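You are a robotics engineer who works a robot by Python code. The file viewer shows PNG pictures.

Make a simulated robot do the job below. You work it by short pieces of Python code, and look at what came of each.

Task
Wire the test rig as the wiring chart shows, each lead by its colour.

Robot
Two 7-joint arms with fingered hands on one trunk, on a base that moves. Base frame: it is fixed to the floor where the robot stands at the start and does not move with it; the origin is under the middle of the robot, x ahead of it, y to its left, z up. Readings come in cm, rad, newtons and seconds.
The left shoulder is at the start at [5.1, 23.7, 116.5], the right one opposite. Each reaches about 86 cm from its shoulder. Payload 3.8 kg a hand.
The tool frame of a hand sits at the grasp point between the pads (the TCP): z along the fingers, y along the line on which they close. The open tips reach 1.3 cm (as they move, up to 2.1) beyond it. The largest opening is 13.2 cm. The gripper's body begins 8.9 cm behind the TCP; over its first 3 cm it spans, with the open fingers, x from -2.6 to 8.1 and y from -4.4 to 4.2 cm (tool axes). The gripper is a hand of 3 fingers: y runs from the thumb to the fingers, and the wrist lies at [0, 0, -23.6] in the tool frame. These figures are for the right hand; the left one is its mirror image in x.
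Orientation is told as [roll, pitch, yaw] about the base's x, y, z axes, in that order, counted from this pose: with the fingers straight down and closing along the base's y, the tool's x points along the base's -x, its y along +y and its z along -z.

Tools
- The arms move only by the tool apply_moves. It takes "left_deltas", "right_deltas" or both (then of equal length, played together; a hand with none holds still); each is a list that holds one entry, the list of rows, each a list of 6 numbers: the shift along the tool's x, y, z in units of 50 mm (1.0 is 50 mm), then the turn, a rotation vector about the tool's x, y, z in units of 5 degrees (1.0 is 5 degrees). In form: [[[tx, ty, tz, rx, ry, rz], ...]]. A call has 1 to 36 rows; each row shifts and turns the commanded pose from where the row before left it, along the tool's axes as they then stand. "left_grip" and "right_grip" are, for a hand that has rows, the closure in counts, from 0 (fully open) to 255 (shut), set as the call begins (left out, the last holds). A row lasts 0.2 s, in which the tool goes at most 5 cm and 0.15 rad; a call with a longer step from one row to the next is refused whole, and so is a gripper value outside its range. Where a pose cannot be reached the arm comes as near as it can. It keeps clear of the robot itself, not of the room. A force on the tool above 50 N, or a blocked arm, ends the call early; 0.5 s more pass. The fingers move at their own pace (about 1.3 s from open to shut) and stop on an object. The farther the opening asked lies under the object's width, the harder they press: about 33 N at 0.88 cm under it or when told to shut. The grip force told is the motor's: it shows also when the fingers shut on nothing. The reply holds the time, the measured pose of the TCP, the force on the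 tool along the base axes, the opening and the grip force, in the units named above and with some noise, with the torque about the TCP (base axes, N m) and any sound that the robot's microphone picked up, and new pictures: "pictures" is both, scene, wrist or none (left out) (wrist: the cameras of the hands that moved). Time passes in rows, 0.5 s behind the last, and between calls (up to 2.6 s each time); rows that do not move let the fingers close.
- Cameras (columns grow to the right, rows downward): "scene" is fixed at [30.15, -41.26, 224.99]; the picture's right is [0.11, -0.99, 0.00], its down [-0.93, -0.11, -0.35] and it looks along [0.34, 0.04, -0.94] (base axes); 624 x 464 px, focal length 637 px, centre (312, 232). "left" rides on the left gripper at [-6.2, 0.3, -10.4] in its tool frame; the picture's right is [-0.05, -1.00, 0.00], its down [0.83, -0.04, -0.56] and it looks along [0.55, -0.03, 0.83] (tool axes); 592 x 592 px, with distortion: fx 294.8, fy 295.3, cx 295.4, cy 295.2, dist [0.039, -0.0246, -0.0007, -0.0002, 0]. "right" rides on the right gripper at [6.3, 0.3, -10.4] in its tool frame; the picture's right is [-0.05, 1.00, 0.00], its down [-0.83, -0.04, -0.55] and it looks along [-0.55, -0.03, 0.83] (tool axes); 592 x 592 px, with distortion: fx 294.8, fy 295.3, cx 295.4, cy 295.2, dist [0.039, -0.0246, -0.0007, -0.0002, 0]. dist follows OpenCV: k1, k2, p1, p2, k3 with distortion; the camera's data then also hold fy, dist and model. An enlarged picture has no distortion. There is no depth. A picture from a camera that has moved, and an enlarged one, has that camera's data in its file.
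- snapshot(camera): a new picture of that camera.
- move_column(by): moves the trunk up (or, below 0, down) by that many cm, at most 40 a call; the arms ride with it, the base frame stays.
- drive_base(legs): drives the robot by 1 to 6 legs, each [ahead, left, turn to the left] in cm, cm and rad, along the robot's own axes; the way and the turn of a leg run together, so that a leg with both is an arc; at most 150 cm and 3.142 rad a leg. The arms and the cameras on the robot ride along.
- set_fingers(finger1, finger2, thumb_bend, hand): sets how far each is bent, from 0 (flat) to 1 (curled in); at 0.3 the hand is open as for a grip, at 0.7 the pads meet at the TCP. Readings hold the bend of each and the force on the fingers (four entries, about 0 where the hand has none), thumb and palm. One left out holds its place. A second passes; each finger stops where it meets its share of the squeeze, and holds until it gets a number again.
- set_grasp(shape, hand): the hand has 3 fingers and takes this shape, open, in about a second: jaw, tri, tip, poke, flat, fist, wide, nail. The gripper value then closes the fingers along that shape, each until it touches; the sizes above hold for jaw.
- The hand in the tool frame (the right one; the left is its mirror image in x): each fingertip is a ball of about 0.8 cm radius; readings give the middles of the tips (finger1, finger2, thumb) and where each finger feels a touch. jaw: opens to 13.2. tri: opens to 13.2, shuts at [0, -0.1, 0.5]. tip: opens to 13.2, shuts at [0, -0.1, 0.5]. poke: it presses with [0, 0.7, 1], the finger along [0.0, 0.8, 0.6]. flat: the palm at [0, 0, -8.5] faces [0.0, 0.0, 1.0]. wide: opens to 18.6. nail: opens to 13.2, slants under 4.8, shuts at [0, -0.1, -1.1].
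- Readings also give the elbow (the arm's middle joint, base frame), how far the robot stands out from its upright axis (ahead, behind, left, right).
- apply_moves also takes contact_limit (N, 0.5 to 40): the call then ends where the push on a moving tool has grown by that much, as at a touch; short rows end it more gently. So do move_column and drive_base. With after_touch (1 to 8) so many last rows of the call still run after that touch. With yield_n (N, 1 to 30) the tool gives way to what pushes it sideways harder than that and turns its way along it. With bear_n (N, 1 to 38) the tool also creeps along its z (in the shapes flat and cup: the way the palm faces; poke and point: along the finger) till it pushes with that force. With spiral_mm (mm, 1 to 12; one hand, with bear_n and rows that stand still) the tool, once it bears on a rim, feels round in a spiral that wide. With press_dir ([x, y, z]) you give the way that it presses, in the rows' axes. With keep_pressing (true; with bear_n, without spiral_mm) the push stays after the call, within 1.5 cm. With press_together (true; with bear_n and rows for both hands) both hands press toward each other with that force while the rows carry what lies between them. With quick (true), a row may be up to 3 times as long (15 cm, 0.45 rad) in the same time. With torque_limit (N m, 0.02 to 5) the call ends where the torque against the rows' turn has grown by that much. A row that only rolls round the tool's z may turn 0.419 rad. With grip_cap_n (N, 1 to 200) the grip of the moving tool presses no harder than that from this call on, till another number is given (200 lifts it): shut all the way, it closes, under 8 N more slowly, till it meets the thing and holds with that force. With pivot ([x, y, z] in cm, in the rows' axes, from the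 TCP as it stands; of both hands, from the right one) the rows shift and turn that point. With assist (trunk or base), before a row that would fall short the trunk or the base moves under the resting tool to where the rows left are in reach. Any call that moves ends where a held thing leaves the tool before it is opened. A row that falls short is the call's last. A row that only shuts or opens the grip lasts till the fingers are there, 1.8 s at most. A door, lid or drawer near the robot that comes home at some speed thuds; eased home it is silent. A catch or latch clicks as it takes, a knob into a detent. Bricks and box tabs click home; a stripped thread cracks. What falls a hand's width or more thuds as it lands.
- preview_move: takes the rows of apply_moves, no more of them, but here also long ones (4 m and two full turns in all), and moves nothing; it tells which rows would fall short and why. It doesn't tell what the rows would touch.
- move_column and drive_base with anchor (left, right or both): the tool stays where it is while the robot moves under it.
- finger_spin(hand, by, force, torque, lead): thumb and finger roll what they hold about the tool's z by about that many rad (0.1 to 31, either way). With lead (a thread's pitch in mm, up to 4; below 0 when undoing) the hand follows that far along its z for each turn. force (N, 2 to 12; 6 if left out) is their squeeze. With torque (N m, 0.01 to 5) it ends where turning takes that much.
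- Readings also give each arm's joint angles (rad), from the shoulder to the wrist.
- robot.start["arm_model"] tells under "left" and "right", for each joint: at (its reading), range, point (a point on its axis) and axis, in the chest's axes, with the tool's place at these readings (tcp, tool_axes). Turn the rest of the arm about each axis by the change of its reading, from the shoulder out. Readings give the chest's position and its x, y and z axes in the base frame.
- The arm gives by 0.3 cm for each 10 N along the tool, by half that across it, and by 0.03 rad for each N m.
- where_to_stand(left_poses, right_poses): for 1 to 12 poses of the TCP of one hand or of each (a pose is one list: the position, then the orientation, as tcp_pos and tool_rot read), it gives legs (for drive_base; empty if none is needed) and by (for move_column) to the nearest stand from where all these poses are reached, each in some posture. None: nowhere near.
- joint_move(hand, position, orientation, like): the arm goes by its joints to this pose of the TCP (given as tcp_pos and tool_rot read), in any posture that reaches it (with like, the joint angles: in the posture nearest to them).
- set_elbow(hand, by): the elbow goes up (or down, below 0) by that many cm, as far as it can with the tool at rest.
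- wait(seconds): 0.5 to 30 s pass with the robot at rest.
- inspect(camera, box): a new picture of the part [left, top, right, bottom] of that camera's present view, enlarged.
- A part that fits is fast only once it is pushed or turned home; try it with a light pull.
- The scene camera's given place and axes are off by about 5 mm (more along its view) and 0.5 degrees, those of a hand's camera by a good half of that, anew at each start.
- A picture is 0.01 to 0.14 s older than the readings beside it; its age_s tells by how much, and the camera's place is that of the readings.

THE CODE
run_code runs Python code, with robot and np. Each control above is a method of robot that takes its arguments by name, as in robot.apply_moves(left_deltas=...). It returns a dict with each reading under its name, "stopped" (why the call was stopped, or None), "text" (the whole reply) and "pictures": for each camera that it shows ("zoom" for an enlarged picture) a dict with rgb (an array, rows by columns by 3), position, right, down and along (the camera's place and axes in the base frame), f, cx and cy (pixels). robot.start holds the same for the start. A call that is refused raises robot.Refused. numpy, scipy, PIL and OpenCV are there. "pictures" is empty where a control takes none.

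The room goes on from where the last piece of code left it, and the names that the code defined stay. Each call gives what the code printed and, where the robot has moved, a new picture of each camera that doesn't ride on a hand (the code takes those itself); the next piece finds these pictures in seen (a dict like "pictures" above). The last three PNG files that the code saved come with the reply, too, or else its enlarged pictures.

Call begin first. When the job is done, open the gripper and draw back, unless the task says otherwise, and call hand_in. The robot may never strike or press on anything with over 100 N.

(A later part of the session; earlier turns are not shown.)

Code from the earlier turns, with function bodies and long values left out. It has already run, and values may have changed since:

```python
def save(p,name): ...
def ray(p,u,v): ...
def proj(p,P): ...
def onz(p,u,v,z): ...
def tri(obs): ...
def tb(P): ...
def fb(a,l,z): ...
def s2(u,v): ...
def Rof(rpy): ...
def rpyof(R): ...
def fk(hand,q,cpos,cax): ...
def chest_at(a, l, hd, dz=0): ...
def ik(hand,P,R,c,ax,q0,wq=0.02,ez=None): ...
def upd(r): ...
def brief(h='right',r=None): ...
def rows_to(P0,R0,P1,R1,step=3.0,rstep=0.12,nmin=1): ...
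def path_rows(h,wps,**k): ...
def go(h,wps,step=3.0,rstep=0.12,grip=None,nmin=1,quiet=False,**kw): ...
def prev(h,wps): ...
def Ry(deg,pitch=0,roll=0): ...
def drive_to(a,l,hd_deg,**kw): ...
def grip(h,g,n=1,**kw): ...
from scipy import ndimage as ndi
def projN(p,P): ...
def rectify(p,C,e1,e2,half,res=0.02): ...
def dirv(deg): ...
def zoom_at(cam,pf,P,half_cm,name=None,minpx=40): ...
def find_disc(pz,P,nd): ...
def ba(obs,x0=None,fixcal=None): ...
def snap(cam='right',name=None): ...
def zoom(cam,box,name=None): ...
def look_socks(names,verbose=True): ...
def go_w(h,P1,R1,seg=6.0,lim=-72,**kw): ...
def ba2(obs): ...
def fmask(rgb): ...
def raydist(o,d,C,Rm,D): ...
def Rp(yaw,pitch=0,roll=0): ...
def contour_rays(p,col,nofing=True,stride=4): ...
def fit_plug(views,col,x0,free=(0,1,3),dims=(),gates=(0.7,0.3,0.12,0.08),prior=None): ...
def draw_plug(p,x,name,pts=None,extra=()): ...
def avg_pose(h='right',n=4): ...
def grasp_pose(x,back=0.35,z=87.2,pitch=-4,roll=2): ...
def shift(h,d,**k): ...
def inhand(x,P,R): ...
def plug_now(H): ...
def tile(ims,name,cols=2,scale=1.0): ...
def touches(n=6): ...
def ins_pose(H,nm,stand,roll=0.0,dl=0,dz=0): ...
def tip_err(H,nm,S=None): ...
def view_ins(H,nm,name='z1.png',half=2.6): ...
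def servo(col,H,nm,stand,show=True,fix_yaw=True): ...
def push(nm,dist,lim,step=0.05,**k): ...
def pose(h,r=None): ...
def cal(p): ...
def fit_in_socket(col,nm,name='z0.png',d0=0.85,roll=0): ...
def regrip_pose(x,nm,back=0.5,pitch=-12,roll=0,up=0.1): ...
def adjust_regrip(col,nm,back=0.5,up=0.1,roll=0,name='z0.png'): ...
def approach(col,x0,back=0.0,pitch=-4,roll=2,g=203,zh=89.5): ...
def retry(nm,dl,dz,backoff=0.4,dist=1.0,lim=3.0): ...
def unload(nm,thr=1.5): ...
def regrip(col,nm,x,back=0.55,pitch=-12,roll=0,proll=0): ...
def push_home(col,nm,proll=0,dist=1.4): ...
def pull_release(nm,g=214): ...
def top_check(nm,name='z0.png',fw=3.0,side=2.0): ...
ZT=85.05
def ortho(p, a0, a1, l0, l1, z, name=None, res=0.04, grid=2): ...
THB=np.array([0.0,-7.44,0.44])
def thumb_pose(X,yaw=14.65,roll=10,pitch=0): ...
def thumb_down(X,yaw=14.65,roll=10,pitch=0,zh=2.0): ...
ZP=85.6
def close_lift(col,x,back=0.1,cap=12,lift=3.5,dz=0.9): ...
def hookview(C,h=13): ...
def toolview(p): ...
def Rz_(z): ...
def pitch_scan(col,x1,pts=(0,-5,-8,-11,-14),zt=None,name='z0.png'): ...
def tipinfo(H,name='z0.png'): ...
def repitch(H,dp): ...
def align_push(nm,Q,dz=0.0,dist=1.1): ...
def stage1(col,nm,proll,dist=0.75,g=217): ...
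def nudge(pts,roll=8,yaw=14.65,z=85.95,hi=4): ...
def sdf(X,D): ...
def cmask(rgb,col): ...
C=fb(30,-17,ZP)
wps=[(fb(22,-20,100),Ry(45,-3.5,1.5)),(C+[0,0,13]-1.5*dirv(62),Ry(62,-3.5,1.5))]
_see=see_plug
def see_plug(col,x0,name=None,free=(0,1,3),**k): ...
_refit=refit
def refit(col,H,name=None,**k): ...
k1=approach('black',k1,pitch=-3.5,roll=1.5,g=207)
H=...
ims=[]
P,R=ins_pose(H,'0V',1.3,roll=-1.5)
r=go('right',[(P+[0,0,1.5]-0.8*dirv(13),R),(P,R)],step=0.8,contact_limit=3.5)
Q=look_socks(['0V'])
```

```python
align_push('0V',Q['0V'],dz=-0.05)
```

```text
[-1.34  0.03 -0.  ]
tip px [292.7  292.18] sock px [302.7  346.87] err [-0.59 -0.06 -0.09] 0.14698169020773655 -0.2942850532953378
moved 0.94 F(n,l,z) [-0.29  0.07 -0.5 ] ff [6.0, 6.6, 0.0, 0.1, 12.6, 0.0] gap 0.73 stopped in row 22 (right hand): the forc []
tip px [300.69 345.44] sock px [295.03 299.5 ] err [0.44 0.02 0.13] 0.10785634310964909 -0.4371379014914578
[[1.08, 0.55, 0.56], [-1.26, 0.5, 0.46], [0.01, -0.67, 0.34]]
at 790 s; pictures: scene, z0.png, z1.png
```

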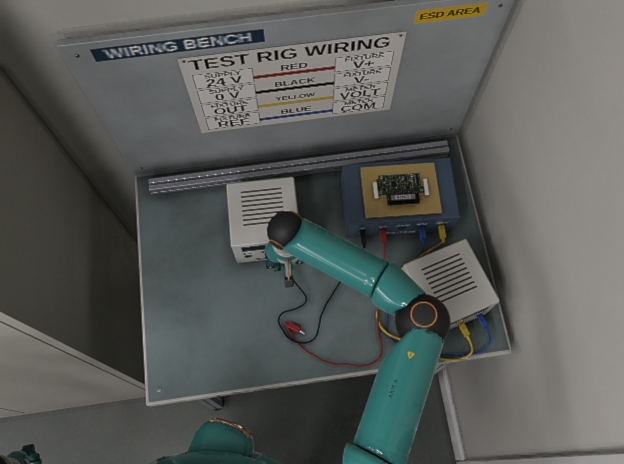

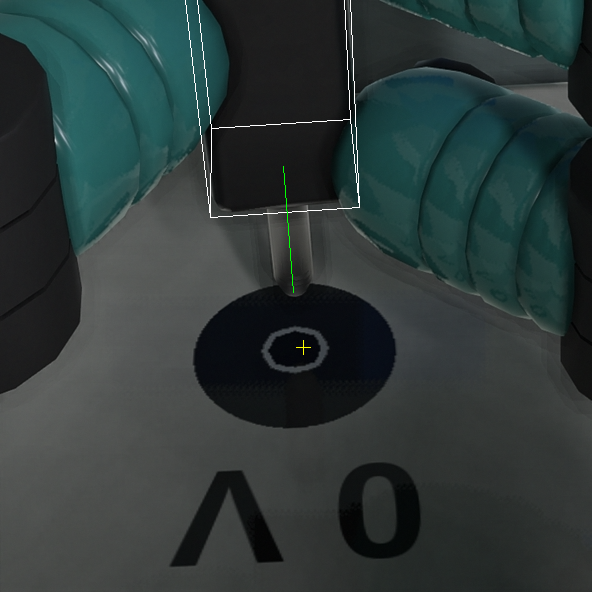

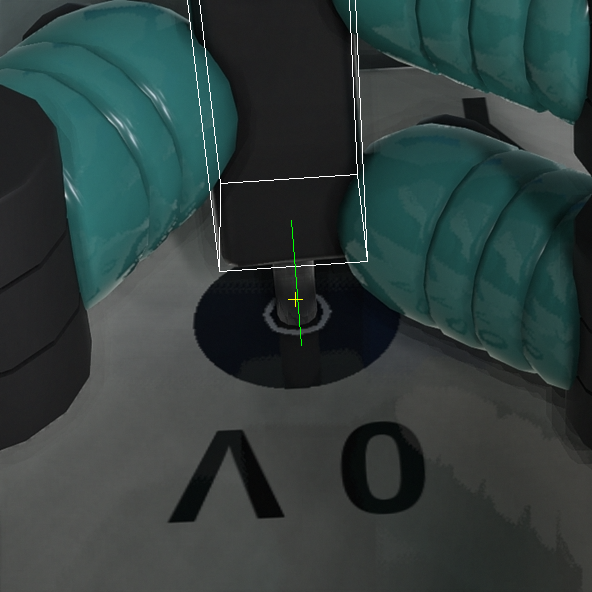

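```python
_cm1=cmask
def cmask(rgb,col):
    m=_cm1(rgb,col)
    if col=='black': m&=ndi.gaussian_filter(np.asarray(rgb).astype(float).sum(2),1.5)<135
    return m
x=stage1('black','0V',-1.5,dist=0.8)
```

```text
moved 0.57 F(n,l,z) [-6.59 -0.53  1.4 ] ff [6.1, 6.1, 0.0, 0.0, 12.3, 0.1] gap 0.74  []
[[1.14, 0.58, 0.53], [-1.2, 0.5, 0.53], [-0.03, -0.66, 0.33]]
depth by model [ 1.   -0.03 -0.05]
unloaded F -1.3
grip 217 gap 1.75 gf 0.1 tips [[1.15, 1.77, 0.61], [-1.15, 1.7, 0.53], [-0.05, -1.87, 0.36]] bend [0.64, 0.64, 0.64] ff [0.1, 0.0, 0.1, 0.1, 0.1, 0.0] None
plug [ 73.22 -30.74  89.28  14.05   0.    -1.5 ] tb [ 26.89 -33.84  89.28] rms 0.033 [156]
depth 1.22 lat 0.01 yaw 1.0
[-0.26 -0.17  0.9 ]
at 796 s; pictures: scene, z0.png, z1.png
```

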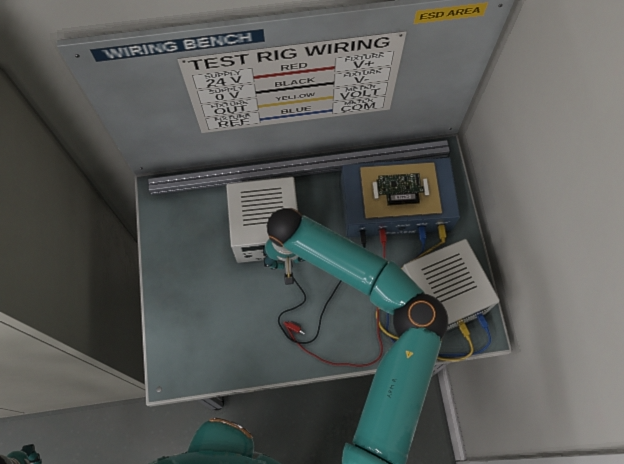

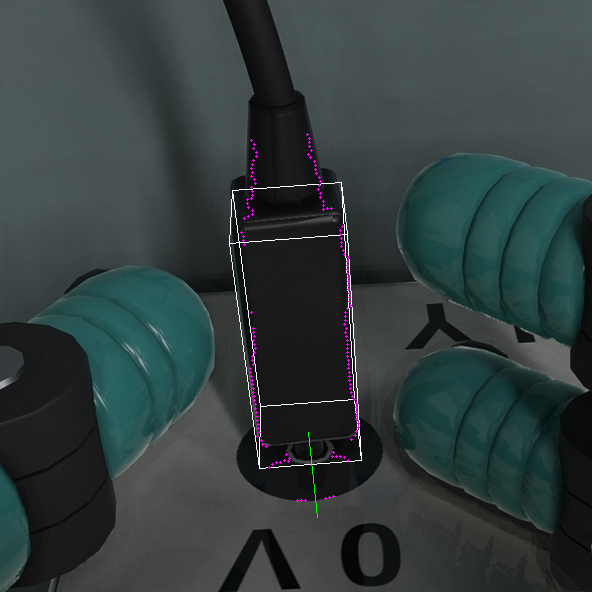

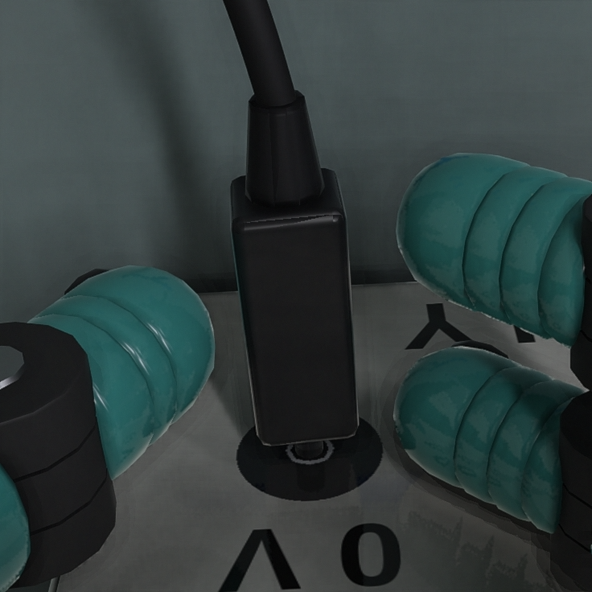

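```python
print(x)
print(pose('right'))
```

```text
[ 73.22 -30.74  89.28  14.05   0.    -1.5 ]
(array([ 72.88, -30.65,  90.16]), array([[-0.97, -0.22,  0.06],
       [-0.22,  0.97,  0.02],
       [-0.06,  0.01, -1.  ]]))
at 796 s; pictures: none, as the robot has not moved
```

```python
x_corr=x.copy(); x_corr[:3]=x[:3]-0.33*dirv(13.02)
P,R=regrip_pose(x_corr,'0V',back=0.55,pitch=-11,roll=-1)
r=go('right',[(P,R)],step=0.3,rstep=0.04,contact_limit=3)
print(r['stopped'], r['right_wrist_force'], r['right_fingertips'])
upd(robot.wait(seconds=0.5))
pf=snap('right','r.png')
pz=zoom_at('right',pf,x_corr[:3],3.5,'z0.png')
draw_plug(pz,x_corr,'z1.png')
P,R=pose('right'); print(R.T@(x_corr[:3]-P))
```

```text
t=796.9 right tcp [ 72.06 -30.87  89.88] tb [ 25.73 -33.67  89.88] rpy [ -0.74 -10.66  12.95] F [-0.6 -0.3 -0.3] gap 1.76 gf 0.0 elb [  2.73 -56.45 117.2 ] q [ 1.64  0.92 -1.36  1.67  1.41 -1.35 -0.53] STOP: None
None [-0.6, -0.3, -0.3] [[1.15, 1.77, 0.61], [-1.15, 1.7, 0.53], [-0.05, -1.87, 0.36]]
[-0.71 -0.08  0.77]
at 797 s; pictures: scene, r.png, z0.png, z1.png
```

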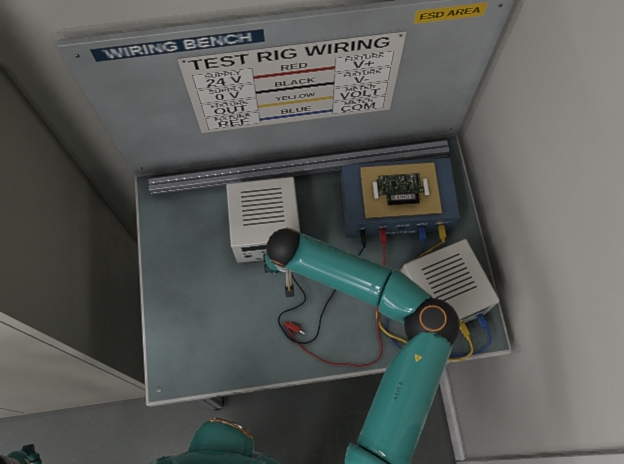

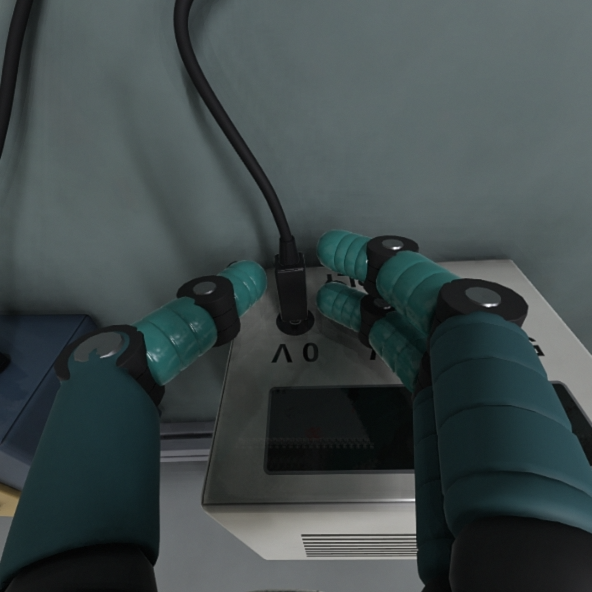

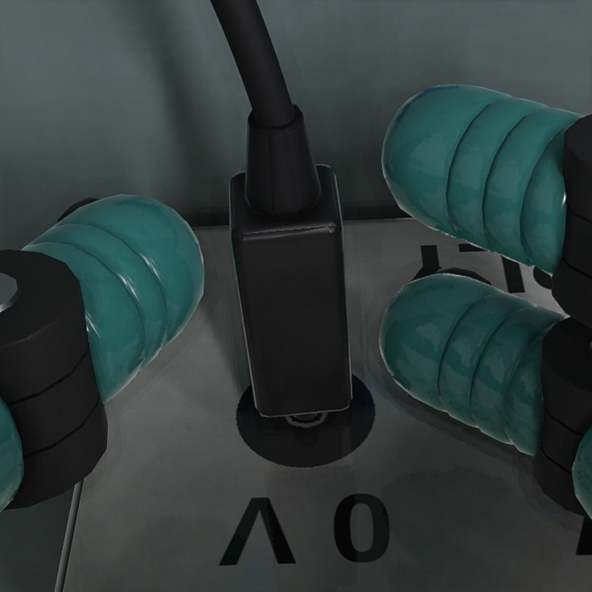

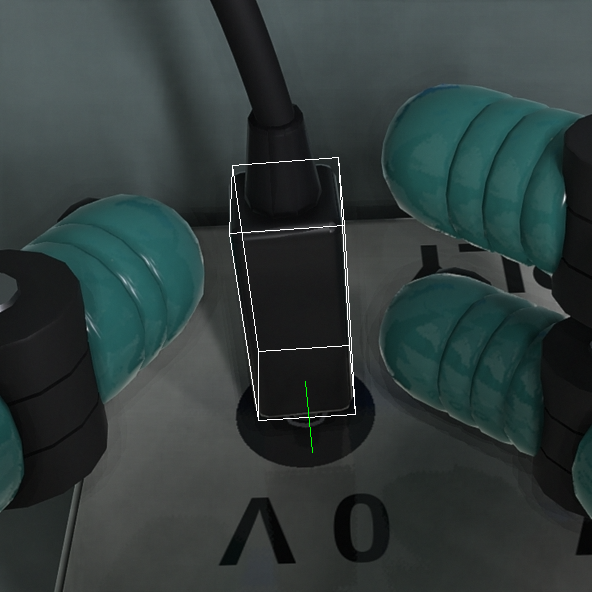

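```python
P,R=pose('right'); e=R.T@(x_corr[:3]-P)-np.array([-0.55,-0.07,0.66]); print(e)
shift('right',R@e,step=0.1,quiet=True,contact_limit=3)
upd(robot.wait(seconds=0.5))
P,R=pose('right'); print(R.T@(x_corr[:3]-P))
r=grip('right',255,n=1,grip_cap_n=14); print(r.get('right_touch'),r['right_wrist_force'])
pf=snap('right','r.png')
pz=zoom_at('right',pf,x_corr[:3],3.5,'z0.png')
```

```text
[-0.16 -0.01  0.11]
[-0.61  0.2   0.6 ]
grip 255 gap 0.64 gf 14.1 tips [[1.14, 1.05, 0.61], [-1.14, 1.1, 0.48], [0.04, -1.21, 0.34]] bend [0.68, 0.68, 0.68] ff [7.1, 6.9, 0.0, 0.1, 13.3, 0.1] None
[[1.09, 0.5, 0.5], [-1.17, 0.58, 0.49], [0.0, -0.52, 0.37]] [-0.6, 1.2, 0.2]
at 800 s; pictures: scene, r.png, z0.png
```

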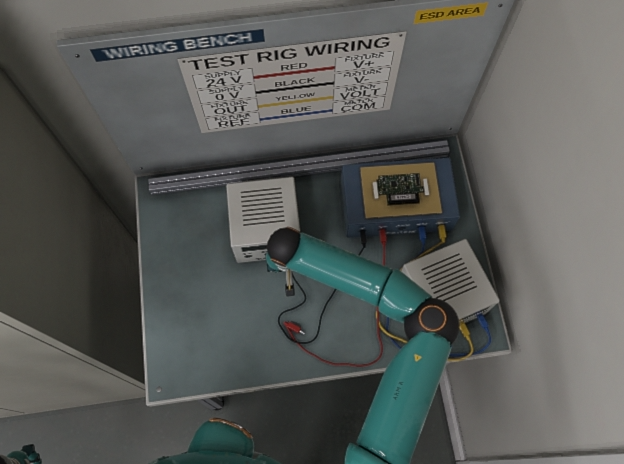

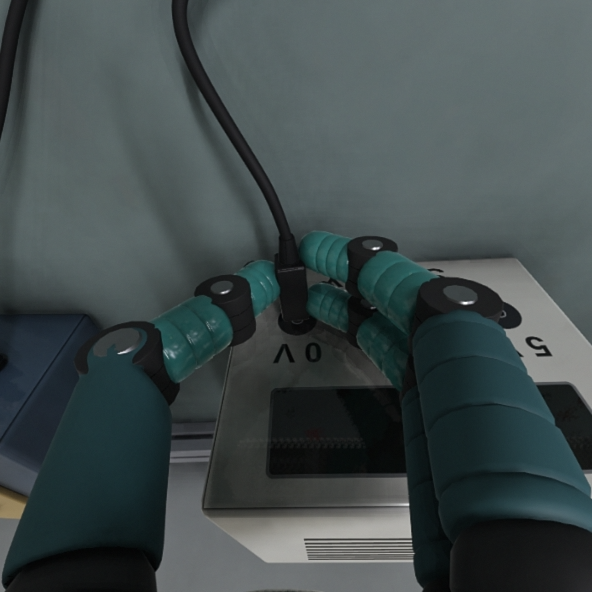

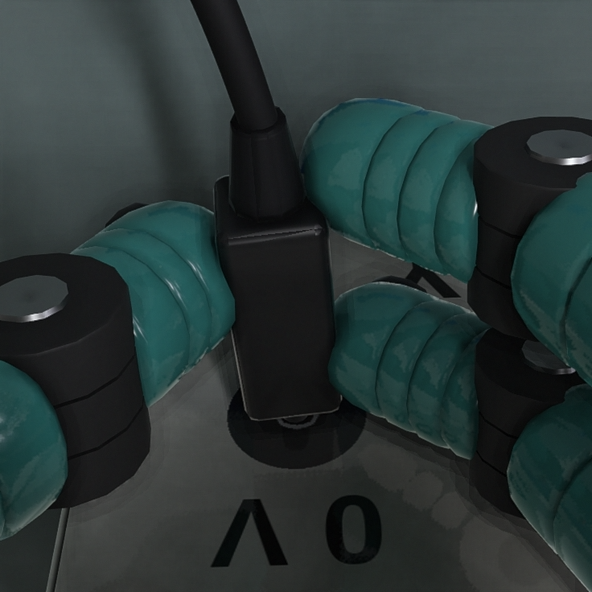

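```python
unload('0V')
r=push('0V',1.4,13.0,step=0.08); print(r.get('right_touch'))
pf=snap('right','r.png')
pz=zoom_at('right',pf,x_corr[:3]+0.5*dirv(13),3.5,'z0.png')
```

```text
unloaded F -0.3
moved 0.63 F(n,l,z) [-4.41 -0.01  0.  ] ff [7.4, 6.9, 0.0, 0.1, 14.2, 0.0] gap 0.61 stopped in row 17 (right hand): the forc ['heard: snap']
[[1.01, 0.58, 0.59], [-1.17, 0.59, 0.42], [-0.16, -0.54, 0.42]]
at 804 s; pictures: scene, r.png, z0.png
```

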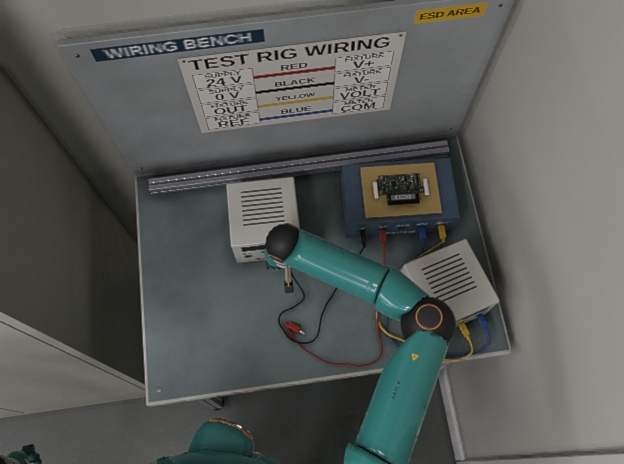

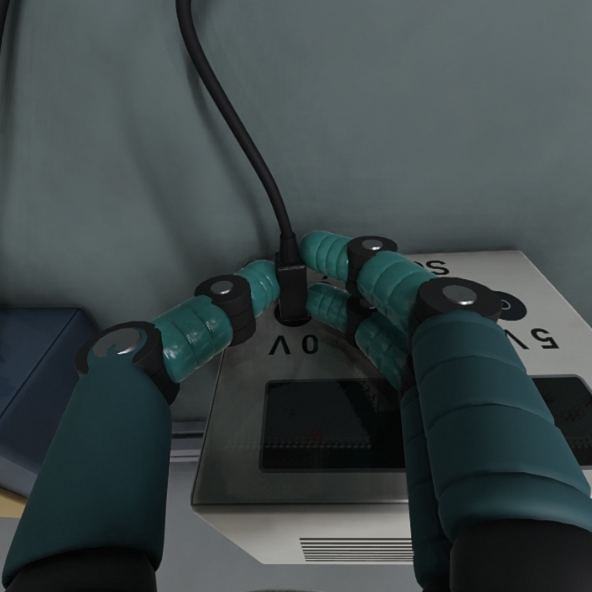

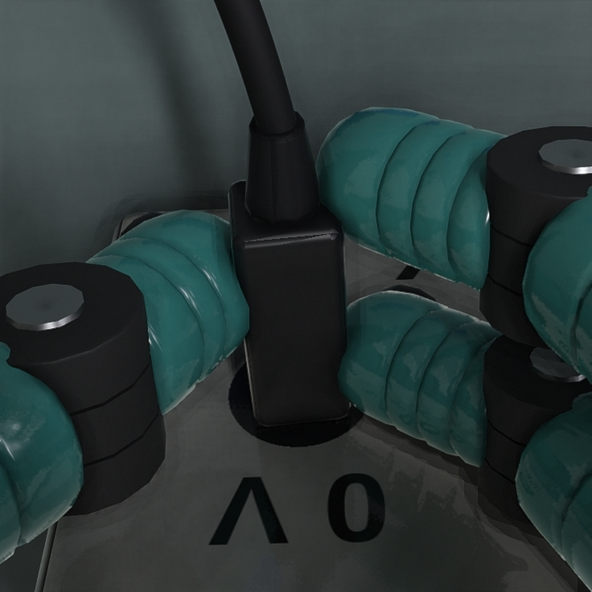

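```python
r=pull_release('0V',g=216); print(r['stopped'])
pz=top_check('0V',fw=1.5,side=0)
```

```text
unloaded F -0.6
pull F 2.5 []
grip 216 gap 1.99 gf 0.1 tips [[1.2, 1.78, 0.46], [-1.16, 1.89, 0.52], [0.08, -1.94, 0.33]] bend [0.64, 0.64, 0.64] ff [0.1, 0.0, 0.0, 0.1, 0.0, 0.0] None
t=811.0 right tcp [ 72.49 -30.99  92.36] tb [ 26.12 -33.9   92.36] rpy [ -1.09 -10.83  13.18] F [0.  0.5 0.2] gap 1.97 gf 0.1 elb [  2.7  -56.31 118.41] q [ 1.67  0.93 -1.33  1.66  1.44 -1.39 -0.55] STOP: None
None
t=817.3 right tcp [ 75.96 -29.99 102.4 ] tb [ 29.73 -33.81 102.4 ] rpy [ 0.4  -0.11 13.01] F [ 0.5  1.1 -0.6] gap 1.97 gf 0.1 elb [  5.12 -50.7  122.17] q [ 1.84  0.78 -1.26  1.18  1.69 -1.68 -0.85] STOP: None
at 818 s; pictures: scene, r.png, z0.png
```

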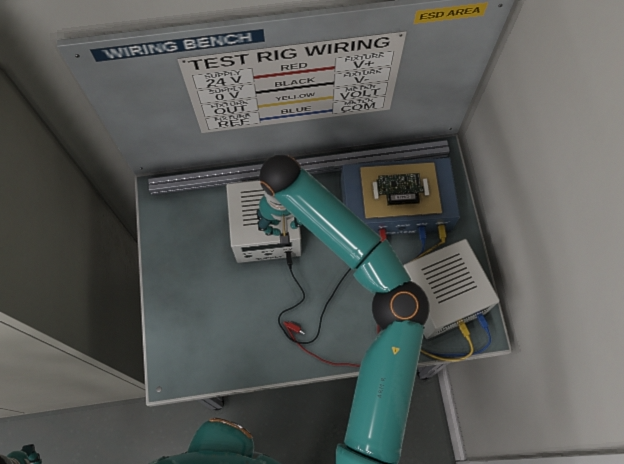

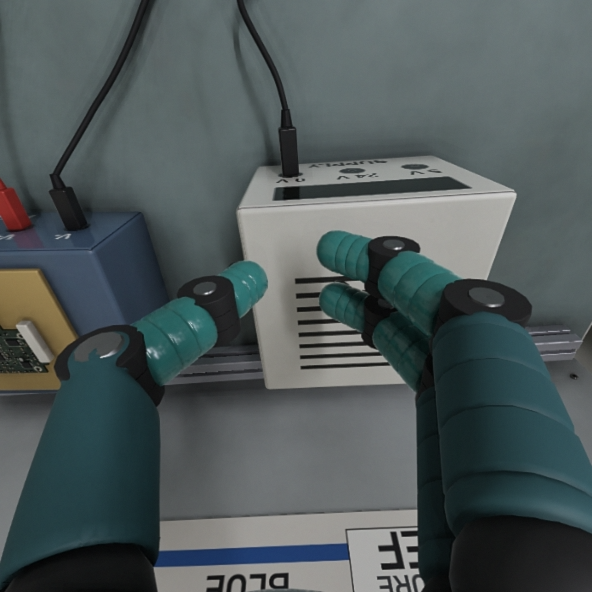

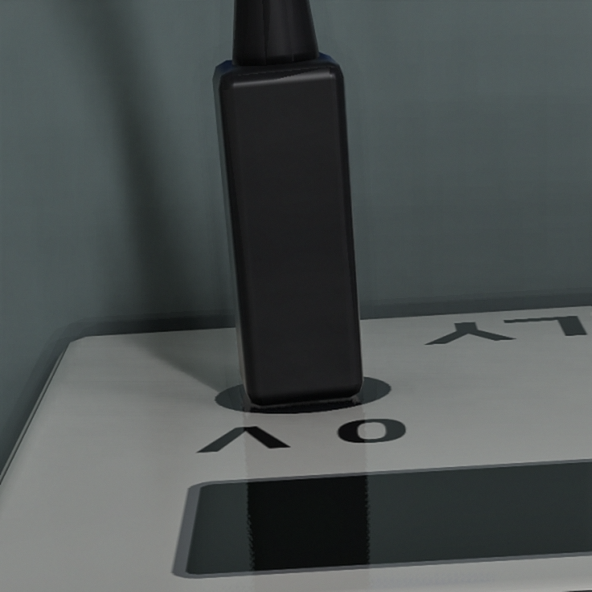

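```python
r=go('right',[(fb(22,-33,104),Ry(13,0,0))],step=2,contact_limit=5)
r=go('right',[(fb(15,-33,101),Ry(13,15,0))],step=2,contact_limit=5,grip=120)
upd(robot.wait(seconds=0.5))
pf=snap('right','r.png')
pz=zoom_at('right',pf,fb(12,-33,85.6),13,'z0.png')
ortho(pz,2,26,-45,-21,ZT+0.5,'o.png',0.03,1)
```

```text
t=821.5 right tcp [ 68.47 -31.38 104.01] tb [ 22.13 -33.26 104.01] rpy [-0.11 -0.23 12.89] F [ 0.4  0.  -0.1] gap 1.97 gf 0.1 elb [  2.46 -55.34 123.49] q [ 1.84  0.96 -1.22  1.6   1.76 -1.69 -0.59] STOP: None
t=825.1 right tcp [ 61.38 -32.86 100.91] tb [ 14.89 -32.9  100.91] rpy [-0.11 15.18 13.06] F [-0.4  0.   0.5] gap 6.91 gf 0.0 elb [  2.32 -56.03 121.87] q [ 1.77  0.96 -1.24  1.67  1.94 -1.76 -0.53] STOP: None
at 826 s; pictures: scene, r.png, z0.png, o.png
```

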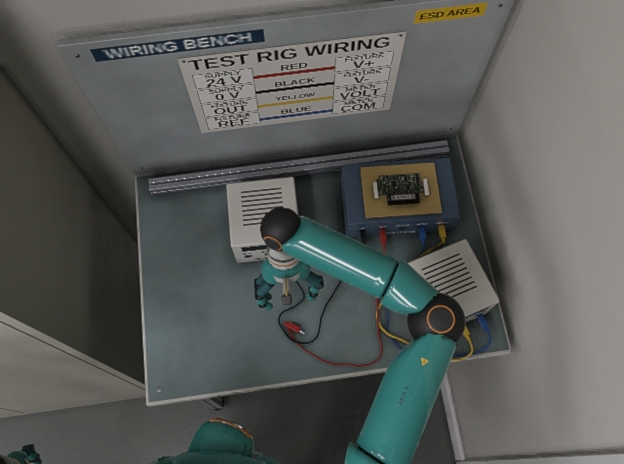

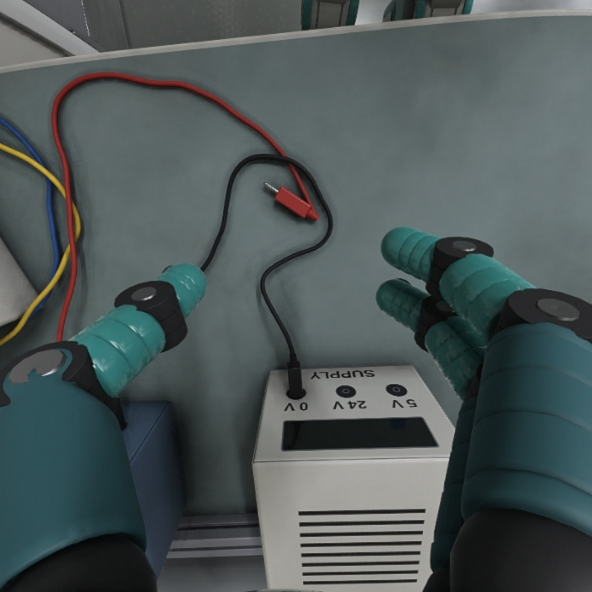

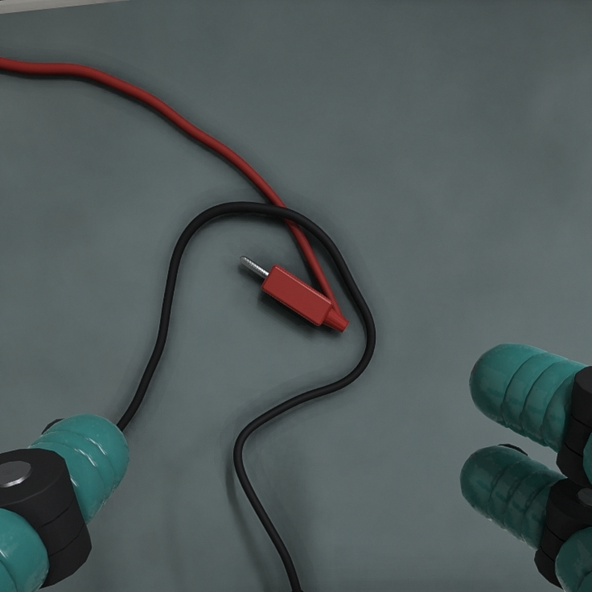

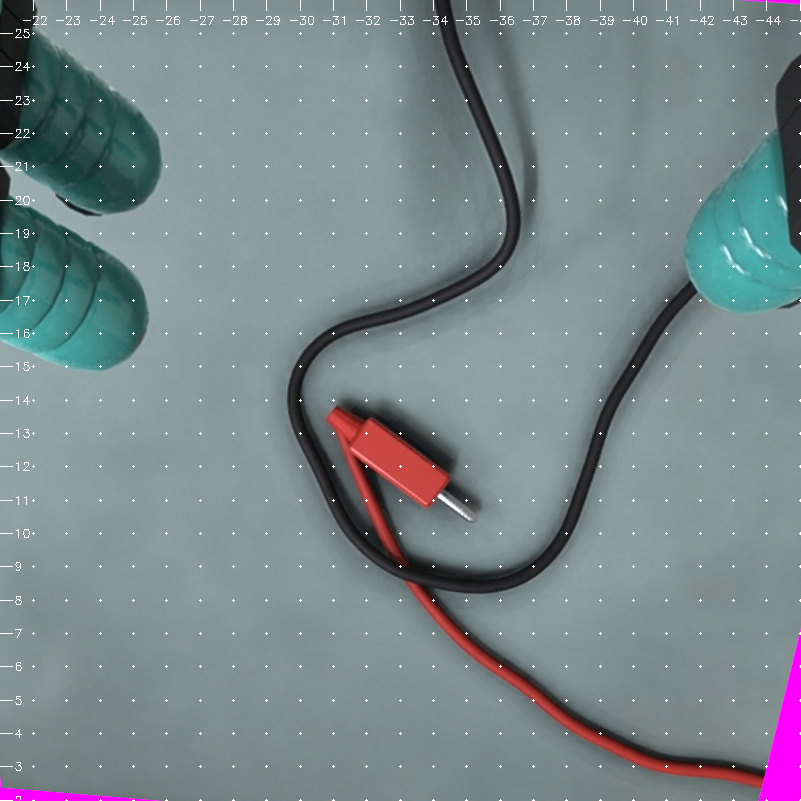

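```python
r=go('right',[thumb_pose(fb(9.7,-34.1,91),14.65,8)],grip=0,step=2,contact_limit=4)
r=go('right',[thumb_pose(fb(9.7,-34.1,87.6),14.65,8)],step=1,contact_limit=3)
upd(robot.wait(seconds=0.5))
pf=snap('right','r.png')
pz=zoom_at('right',pf,fb(11.5,-33.5,85.6),7,'z0.png')
P,R=pose('right'); print(tb(P+R@THB), THB)
im=ortho(pz,6,18,-39.5,-27.5,ZT+0.5,'o.png',0.02,1)
```

```text
t=830.8 right tcp [ 54.86 -28.17  92.33] tb [  9.77 -26.71  92.33] rpy [ 7.96 -0.23 14.5 ] F [-0.7 -0.3  0.2] gap 13.13 gf 0.0 elb [  0.88 -58.59 117.79] q [ 1.61  1.01 -1.27  2.14  1.59 -1.37 -0.21] STOP: None
t=832.4 right tcp [ 54.61 -28.39  89.23] tb [  9.47 -26.86  89.23] rpy [ 8.02  0.23 14.95] F [ 0.2 -0.2 -0.1] gap 13.13 gf 0.1 elb [  1.15 -58.43 115.62] q [ 1.55  0.99 -1.31  2.14  1.52 -1.33 -0.22] STOP: None
[  9.6  -34.22  87.78] [ 0.   -7.44  0.44]
at 833 s; pictures: scene, r.png, z0.png, o.png
```

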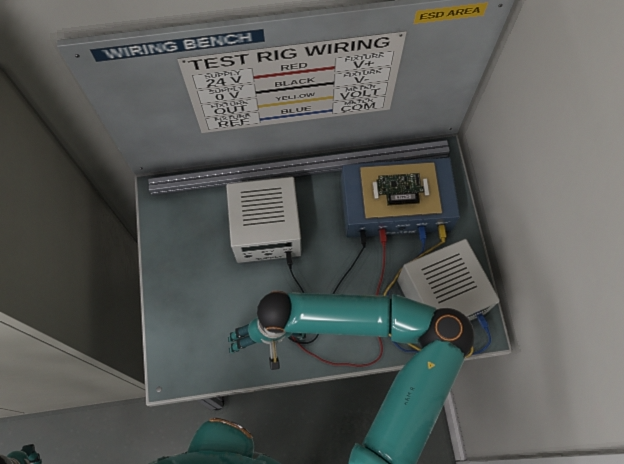

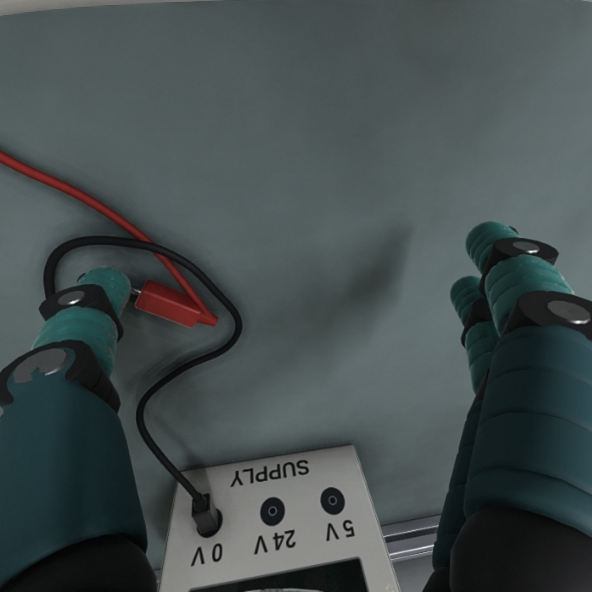

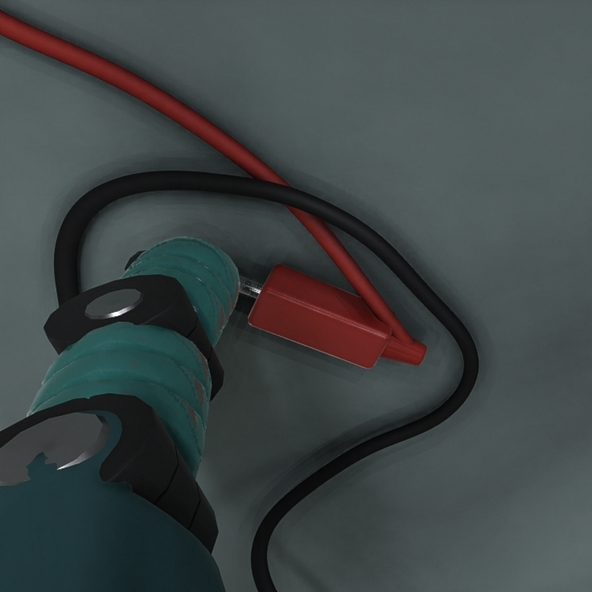

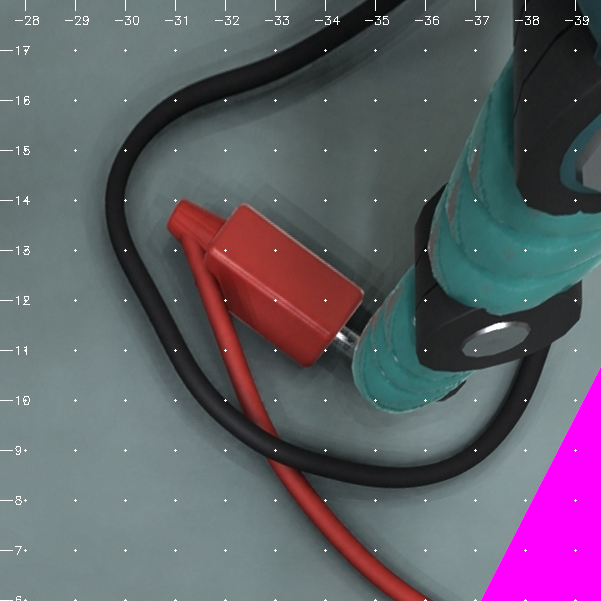

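```python
ok=nudge([(9.8,-34.15),(11.3,-34.8),(12.6,-35.1)],hi=2.5); print(ok)
r=go('right',[(fb(13,-32,93),Ry(-15,5,0))],step=1.5,contact_limit=4)
upd(robot.wait(seconds=0.5))
pf=snap('right','r.png')
pz=zoom_at('right',pf,fb(12.5,-33.3,85.6),7,'z0.png')
im=ortho(pz,6,18,-39.5,-27.5,ZT+0.5,'o.png',0.02,1)
```

```text
None
True
t=841.8 right tcp [ 59.39 -32.72  93.03] tb [ 13.   -32.26  93.03] rpy [ -0.52   4.93 -14.78] F [ 0.1 -0.5 -0.1] gap 13.13 gf 0.0 elb [  0.47 -58.77 118.91] q [ 1.63  1.04 -1.29  1.96  1.69 -1.49  0.1 ] STOP: None
at 842 s; pictures: scene, r.png, z0.png, o.png
```

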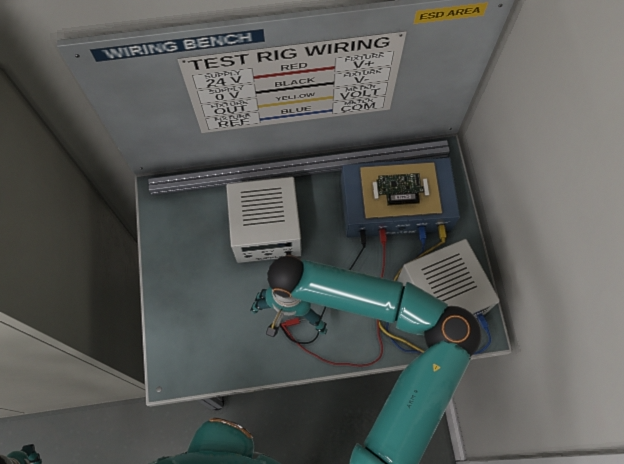

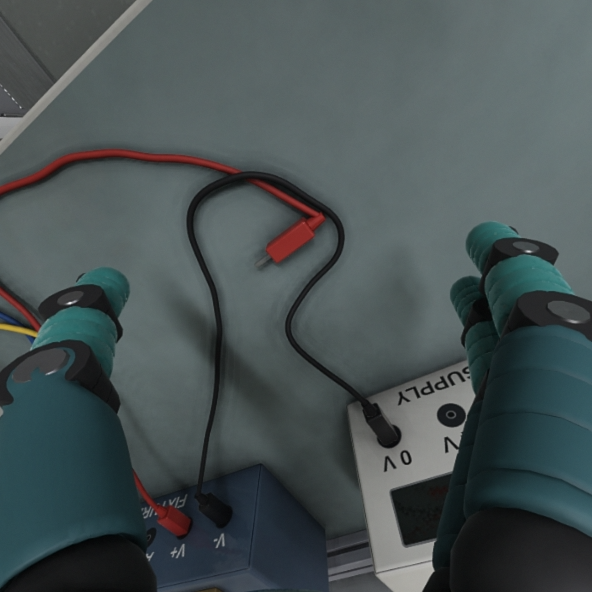

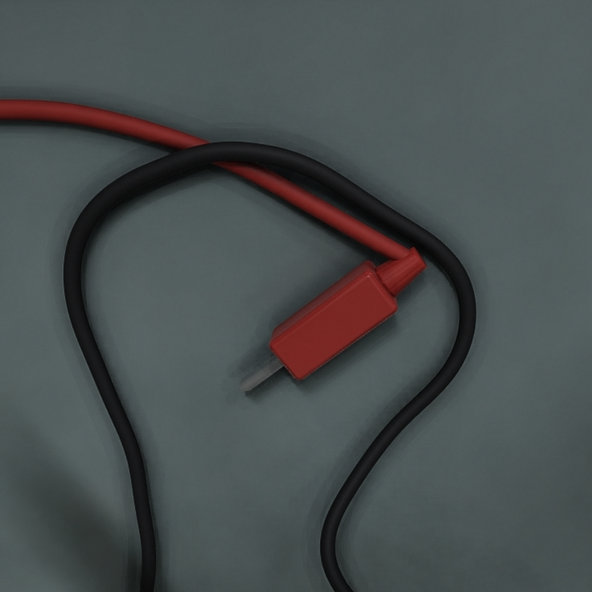

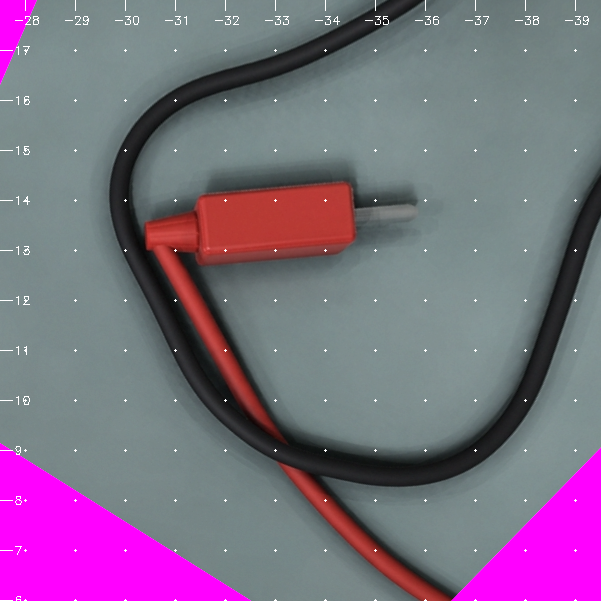

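```python
C=fb(13.5,-32.95,ZP)
x=np.array([C[0],C[1],ZP,-70.5,0,0])
P,R=grasp_pose(x,0,91.5,-3.5,1.5)
r=go('right',[(P,R)],grip=213,step=1.5,contact_limit=4)
upd(robot.wait(seconds=0.5))
x,pz=see_plug('red',x,'z0.png'); print(x,tb(x[:3]))
x=approach('red',x,pitch=-3.5,roll=1.5,g=213)
```

```text
t=844.7 right tcp [ 60.19 -32.97  91.23] tb [ 13.72 -32.7   91.23] rpy [  1.55  -3.5  -70.7 ] F [-0.6  0.   0.7] gap 2.15 gf 0.1 elb [  0.81 -58.49 119.14] q [ 1.66  1.02 -1.37  2.03  1.53 -1.47  1.18] STOP: None
plug [ 59.92 -33.2   85.6  -70.08   0.     0.  ] tb [ 13.4  -32.86  85.6 ] rms 0.015 [197]
[ 59.92 -33.2   85.6  -70.08   0.     0.  ] [ 13.4  -32.86  85.6 ]
None
plug [ 59.92 -33.15  85.6  -70.04   0.     0.  ] tb [ 13.41 -32.8   85.6 ] rms 0.016 [196]
None
t=850.7 right tcp [ 59.84 -33.21  86.57] tb [ 13.32 -32.85  86.57] rpy [  1.55  -3.32 -70.07] F [-0.2 -0.1  0. ] gap 2.13 gf 0.1 elb [  1.08 -58.41 116.51] q [ 1.58  0.99 -1.41  2.02  1.43 -1.42  1.18] STOP: stopped in row 10 (right hand): the force on the tool changed by as much as was asked; the commanded pose now lies on the row's line, as far along as the tool got
[None, None, [0.51, -2.21, 1.55]] [0.1, 0.1, 0.0, 0.0, 0.4, 0.0]
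plug [ 59.87 -33.3   85.6  -70.17   0.     0.  ] tb [ 13.32 -32.94  85.6 ] rms 0.01 [186]
in tool [-0.07 -0.07  1.02] yaw off -0.044046172952135976
at 851 s; pictures: scene, z0.png, z1.png
```

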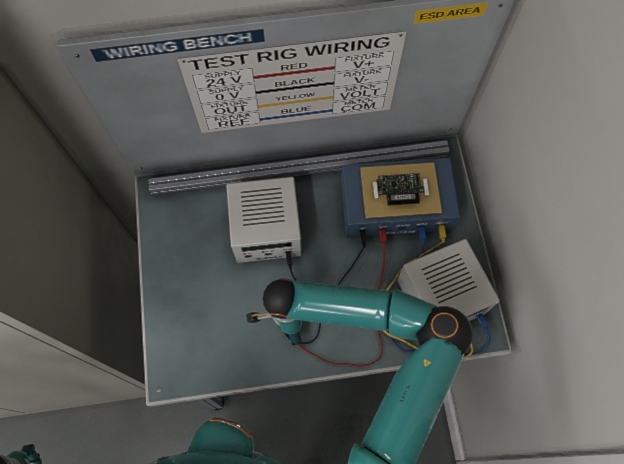

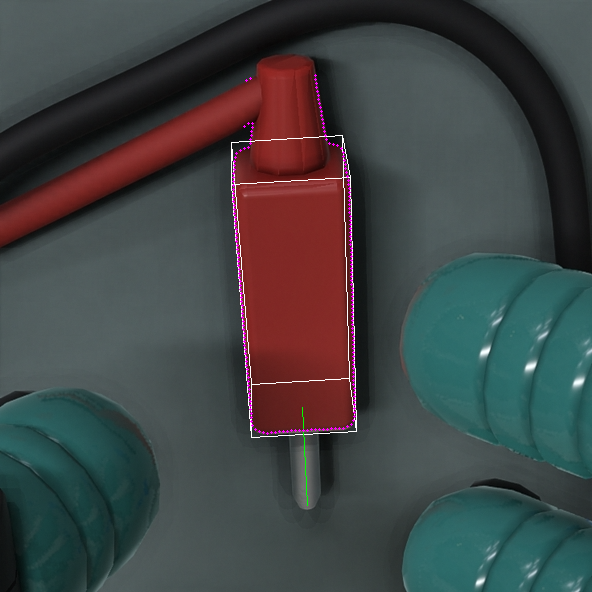

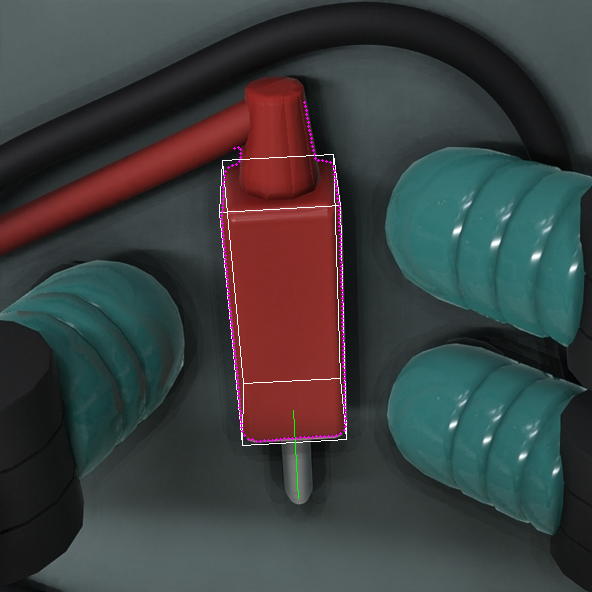

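```python
H=close_lift('red',x,back=0.08,cap=12,dz=0.95)
pz=tipinfo(H,'z0.png')
pf=snap('right','r.png')
```

```text
plug [ 59.85 -33.25  85.66 -70.15   0.     0.  ] tb [ 13.31 -32.89  85.66] rms 0.014 [187]
c [-0.02 -0.07  0.95]
grip 255 gap 0.82 gf 12.0 tips [[1.25, 1.13, 0.51], [-1.2, 1.17, 0.5], [0.02, -1.2, 0.32]] bend [0.68, 0.68, 0.68] ff [4.4, 4.1, 0.1, 0.0, 8.4, 0.0] None
tips [[1.25, 1.13, 0.51], [-1.2, 1.17, 0.5], [0.02, -1.2, 0.32]] touch [[1.23, 0.58, 0.48], [-1.19, 0.57, 0.49], [0.02, -0.58, 0.38]] F [ 0.15  0.   -0.2 ] [5.5, 5.5, 0.0, 0.0, 10.9, 0.1] gap 0.83
plug [ 59.91 -33.21  85.67 -69.41   0.     0.  ] tb [ 13.38 -32.86  85.67] rms 0.022 [116]
held [-0.15 -0.06  0.94] axis [-1.    0.01  0.06]
t=854.6 right tcp [ 59.89 -32.98  90.24] tb [ 13.42 -32.64  90.24] rpy [  1.6   -3.44 -70.13] F [-0.5 -0.5 -0.3] gap 0.83 gf 12.2 elb [  0.79 -58.52 118.13] q [ 1.63  1.01 -1.37  2.04  1.5  -1.47  1.17] STOP: None
tips [[1.25, 1.13, 0.51], [-1.2, 1.17, 0.5], [0.02, -1.2, 0.32]] touch [[1.2, 0.64, 0.52], [-1.2, 0.64, 0.45], [0.04, -0.61, 0.37]] F [0.2  0.25 0.05] [5.5, 5.5, 0.0, 0.1, 11.0, 0.1] gap 0.83
held [-0.15 -0.06  0.94] axis [-1.    0.01  0.06] rms 0.023 [122]
tip px [310.66 487.52] rear top px [286.56 201.74]
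at 856 s; pictures: scene, z1.png, z0.png, r.png
```

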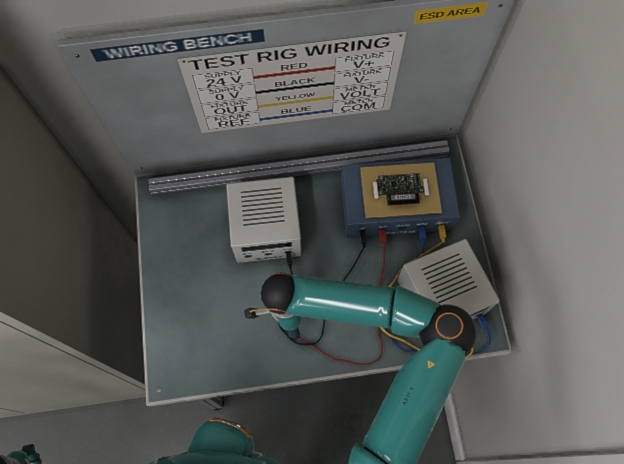

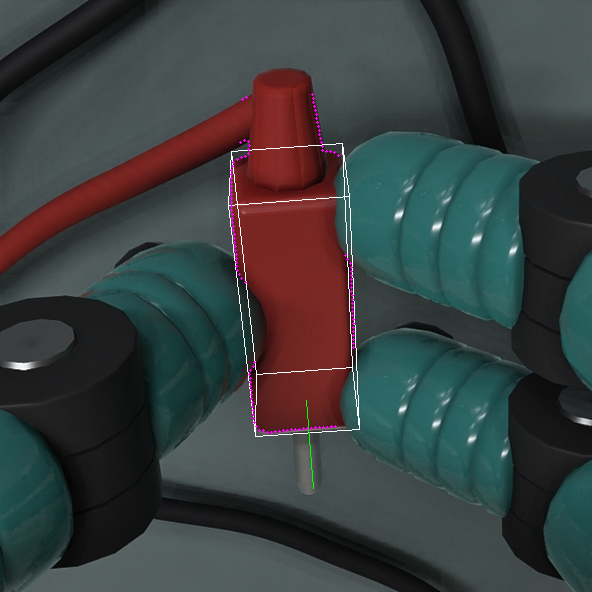

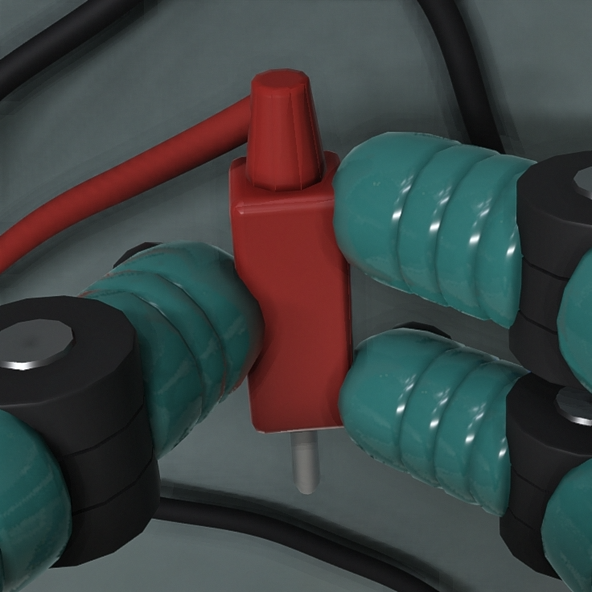

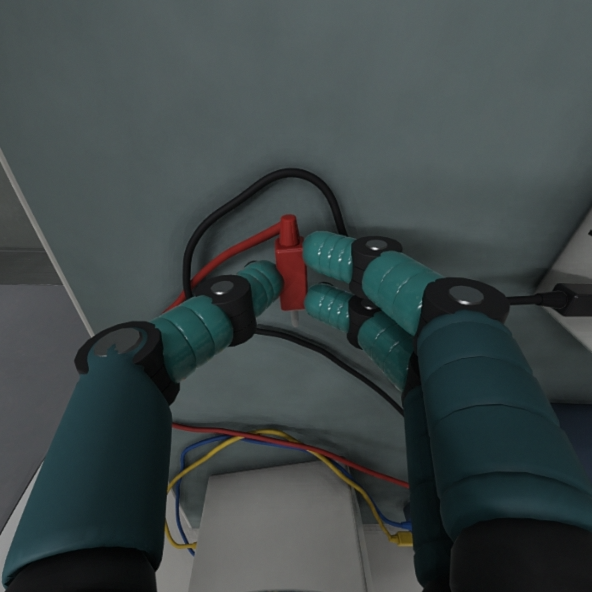

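```python
P1,R1=ins_pose(H,'24V',stand=8,roll=-3)
print(tb(P1),np.degrees(rpyof(R1)))
r=go('right',[(P1+[0,0,0.3],R1)],step=0.8,rstep=0.08,contact_limit=3); touches(2)
pf=snap('right','r.png')
if not r['stopped']:
    P1,R1=ins_pose(H,'24V',stand=4,roll=-3)
    r=go('right',[(P1,R1)],step=0.8,rstep=0.08,contact_limit=3); touches(2)
    H=refit('red',H,'z1.png'); pz=tipinfo(H,'z0.png'); pf=snap('right','r.png')
```

```text
[ 17.6  -28.99  90.2 ] [-1.47 -3.39 12.35]
t=859.7 right tcp [ 62.99 -28.4   90.25] tb [ 17.58 -28.99  90.25] rpy [-1.55 -3.5  12.32] F [-0.2  0.6 -0.6] gap 0.71 gf 12.3 elb [  3.19 -55.15 118.19] q [ 1.67  0.89 -1.38  1.87  1.5  -1.44 -0.3 ] STOP: None
tips [[1.24, 1.09, 0.52], [-1.2, 1.17, 0.5], [0.0, -1.31, 0.44]] touch [[1.08, 0.6, 0.5], [-1.16, 0.56, 0.51], [0.06, -0.61, 0.4]] F [ 0.25 -0.1  -0.2 ] [5.5, 4.9, 0.0, 0.0, 10.5, 0.1] gap 0.71
t=862.7 right tcp [ 66.97 -27.3   90.18] tb [ 21.71 -28.93  90.18] rpy [-1.55 -3.5  12.32] F [ 0.4 -0.7  0. ] gap 0.7 gf 12.0 elb [  4.48 -53.14 117.79] q [ 1.69  0.83 -1.39  1.69  1.52 -1.43 -0.41] STOP: None
tips [[1.24, 1.09, 0.52], [-1.2, 1.17, 0.5], [0.0, -1.31, 0.44]] touch [[1.02, 0.59, 0.52], [-1.23, 0.61, 0.48], [-0.01, -0.58, 0.4]] F [ 0.1  -0.35 -0.55] [5.5, 4.9, 0.1, 0.0, 10.4, 0.1] gap 0.7
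held [-0.14 -0.1   0.94] axis [-1.    0.01  0.06] rms 0.018 [125]
tip px [311.12 487.22] rear top px [286.03 201.28]
at 864 s; pictures: scene, z1.png, z0.png, r.png
```

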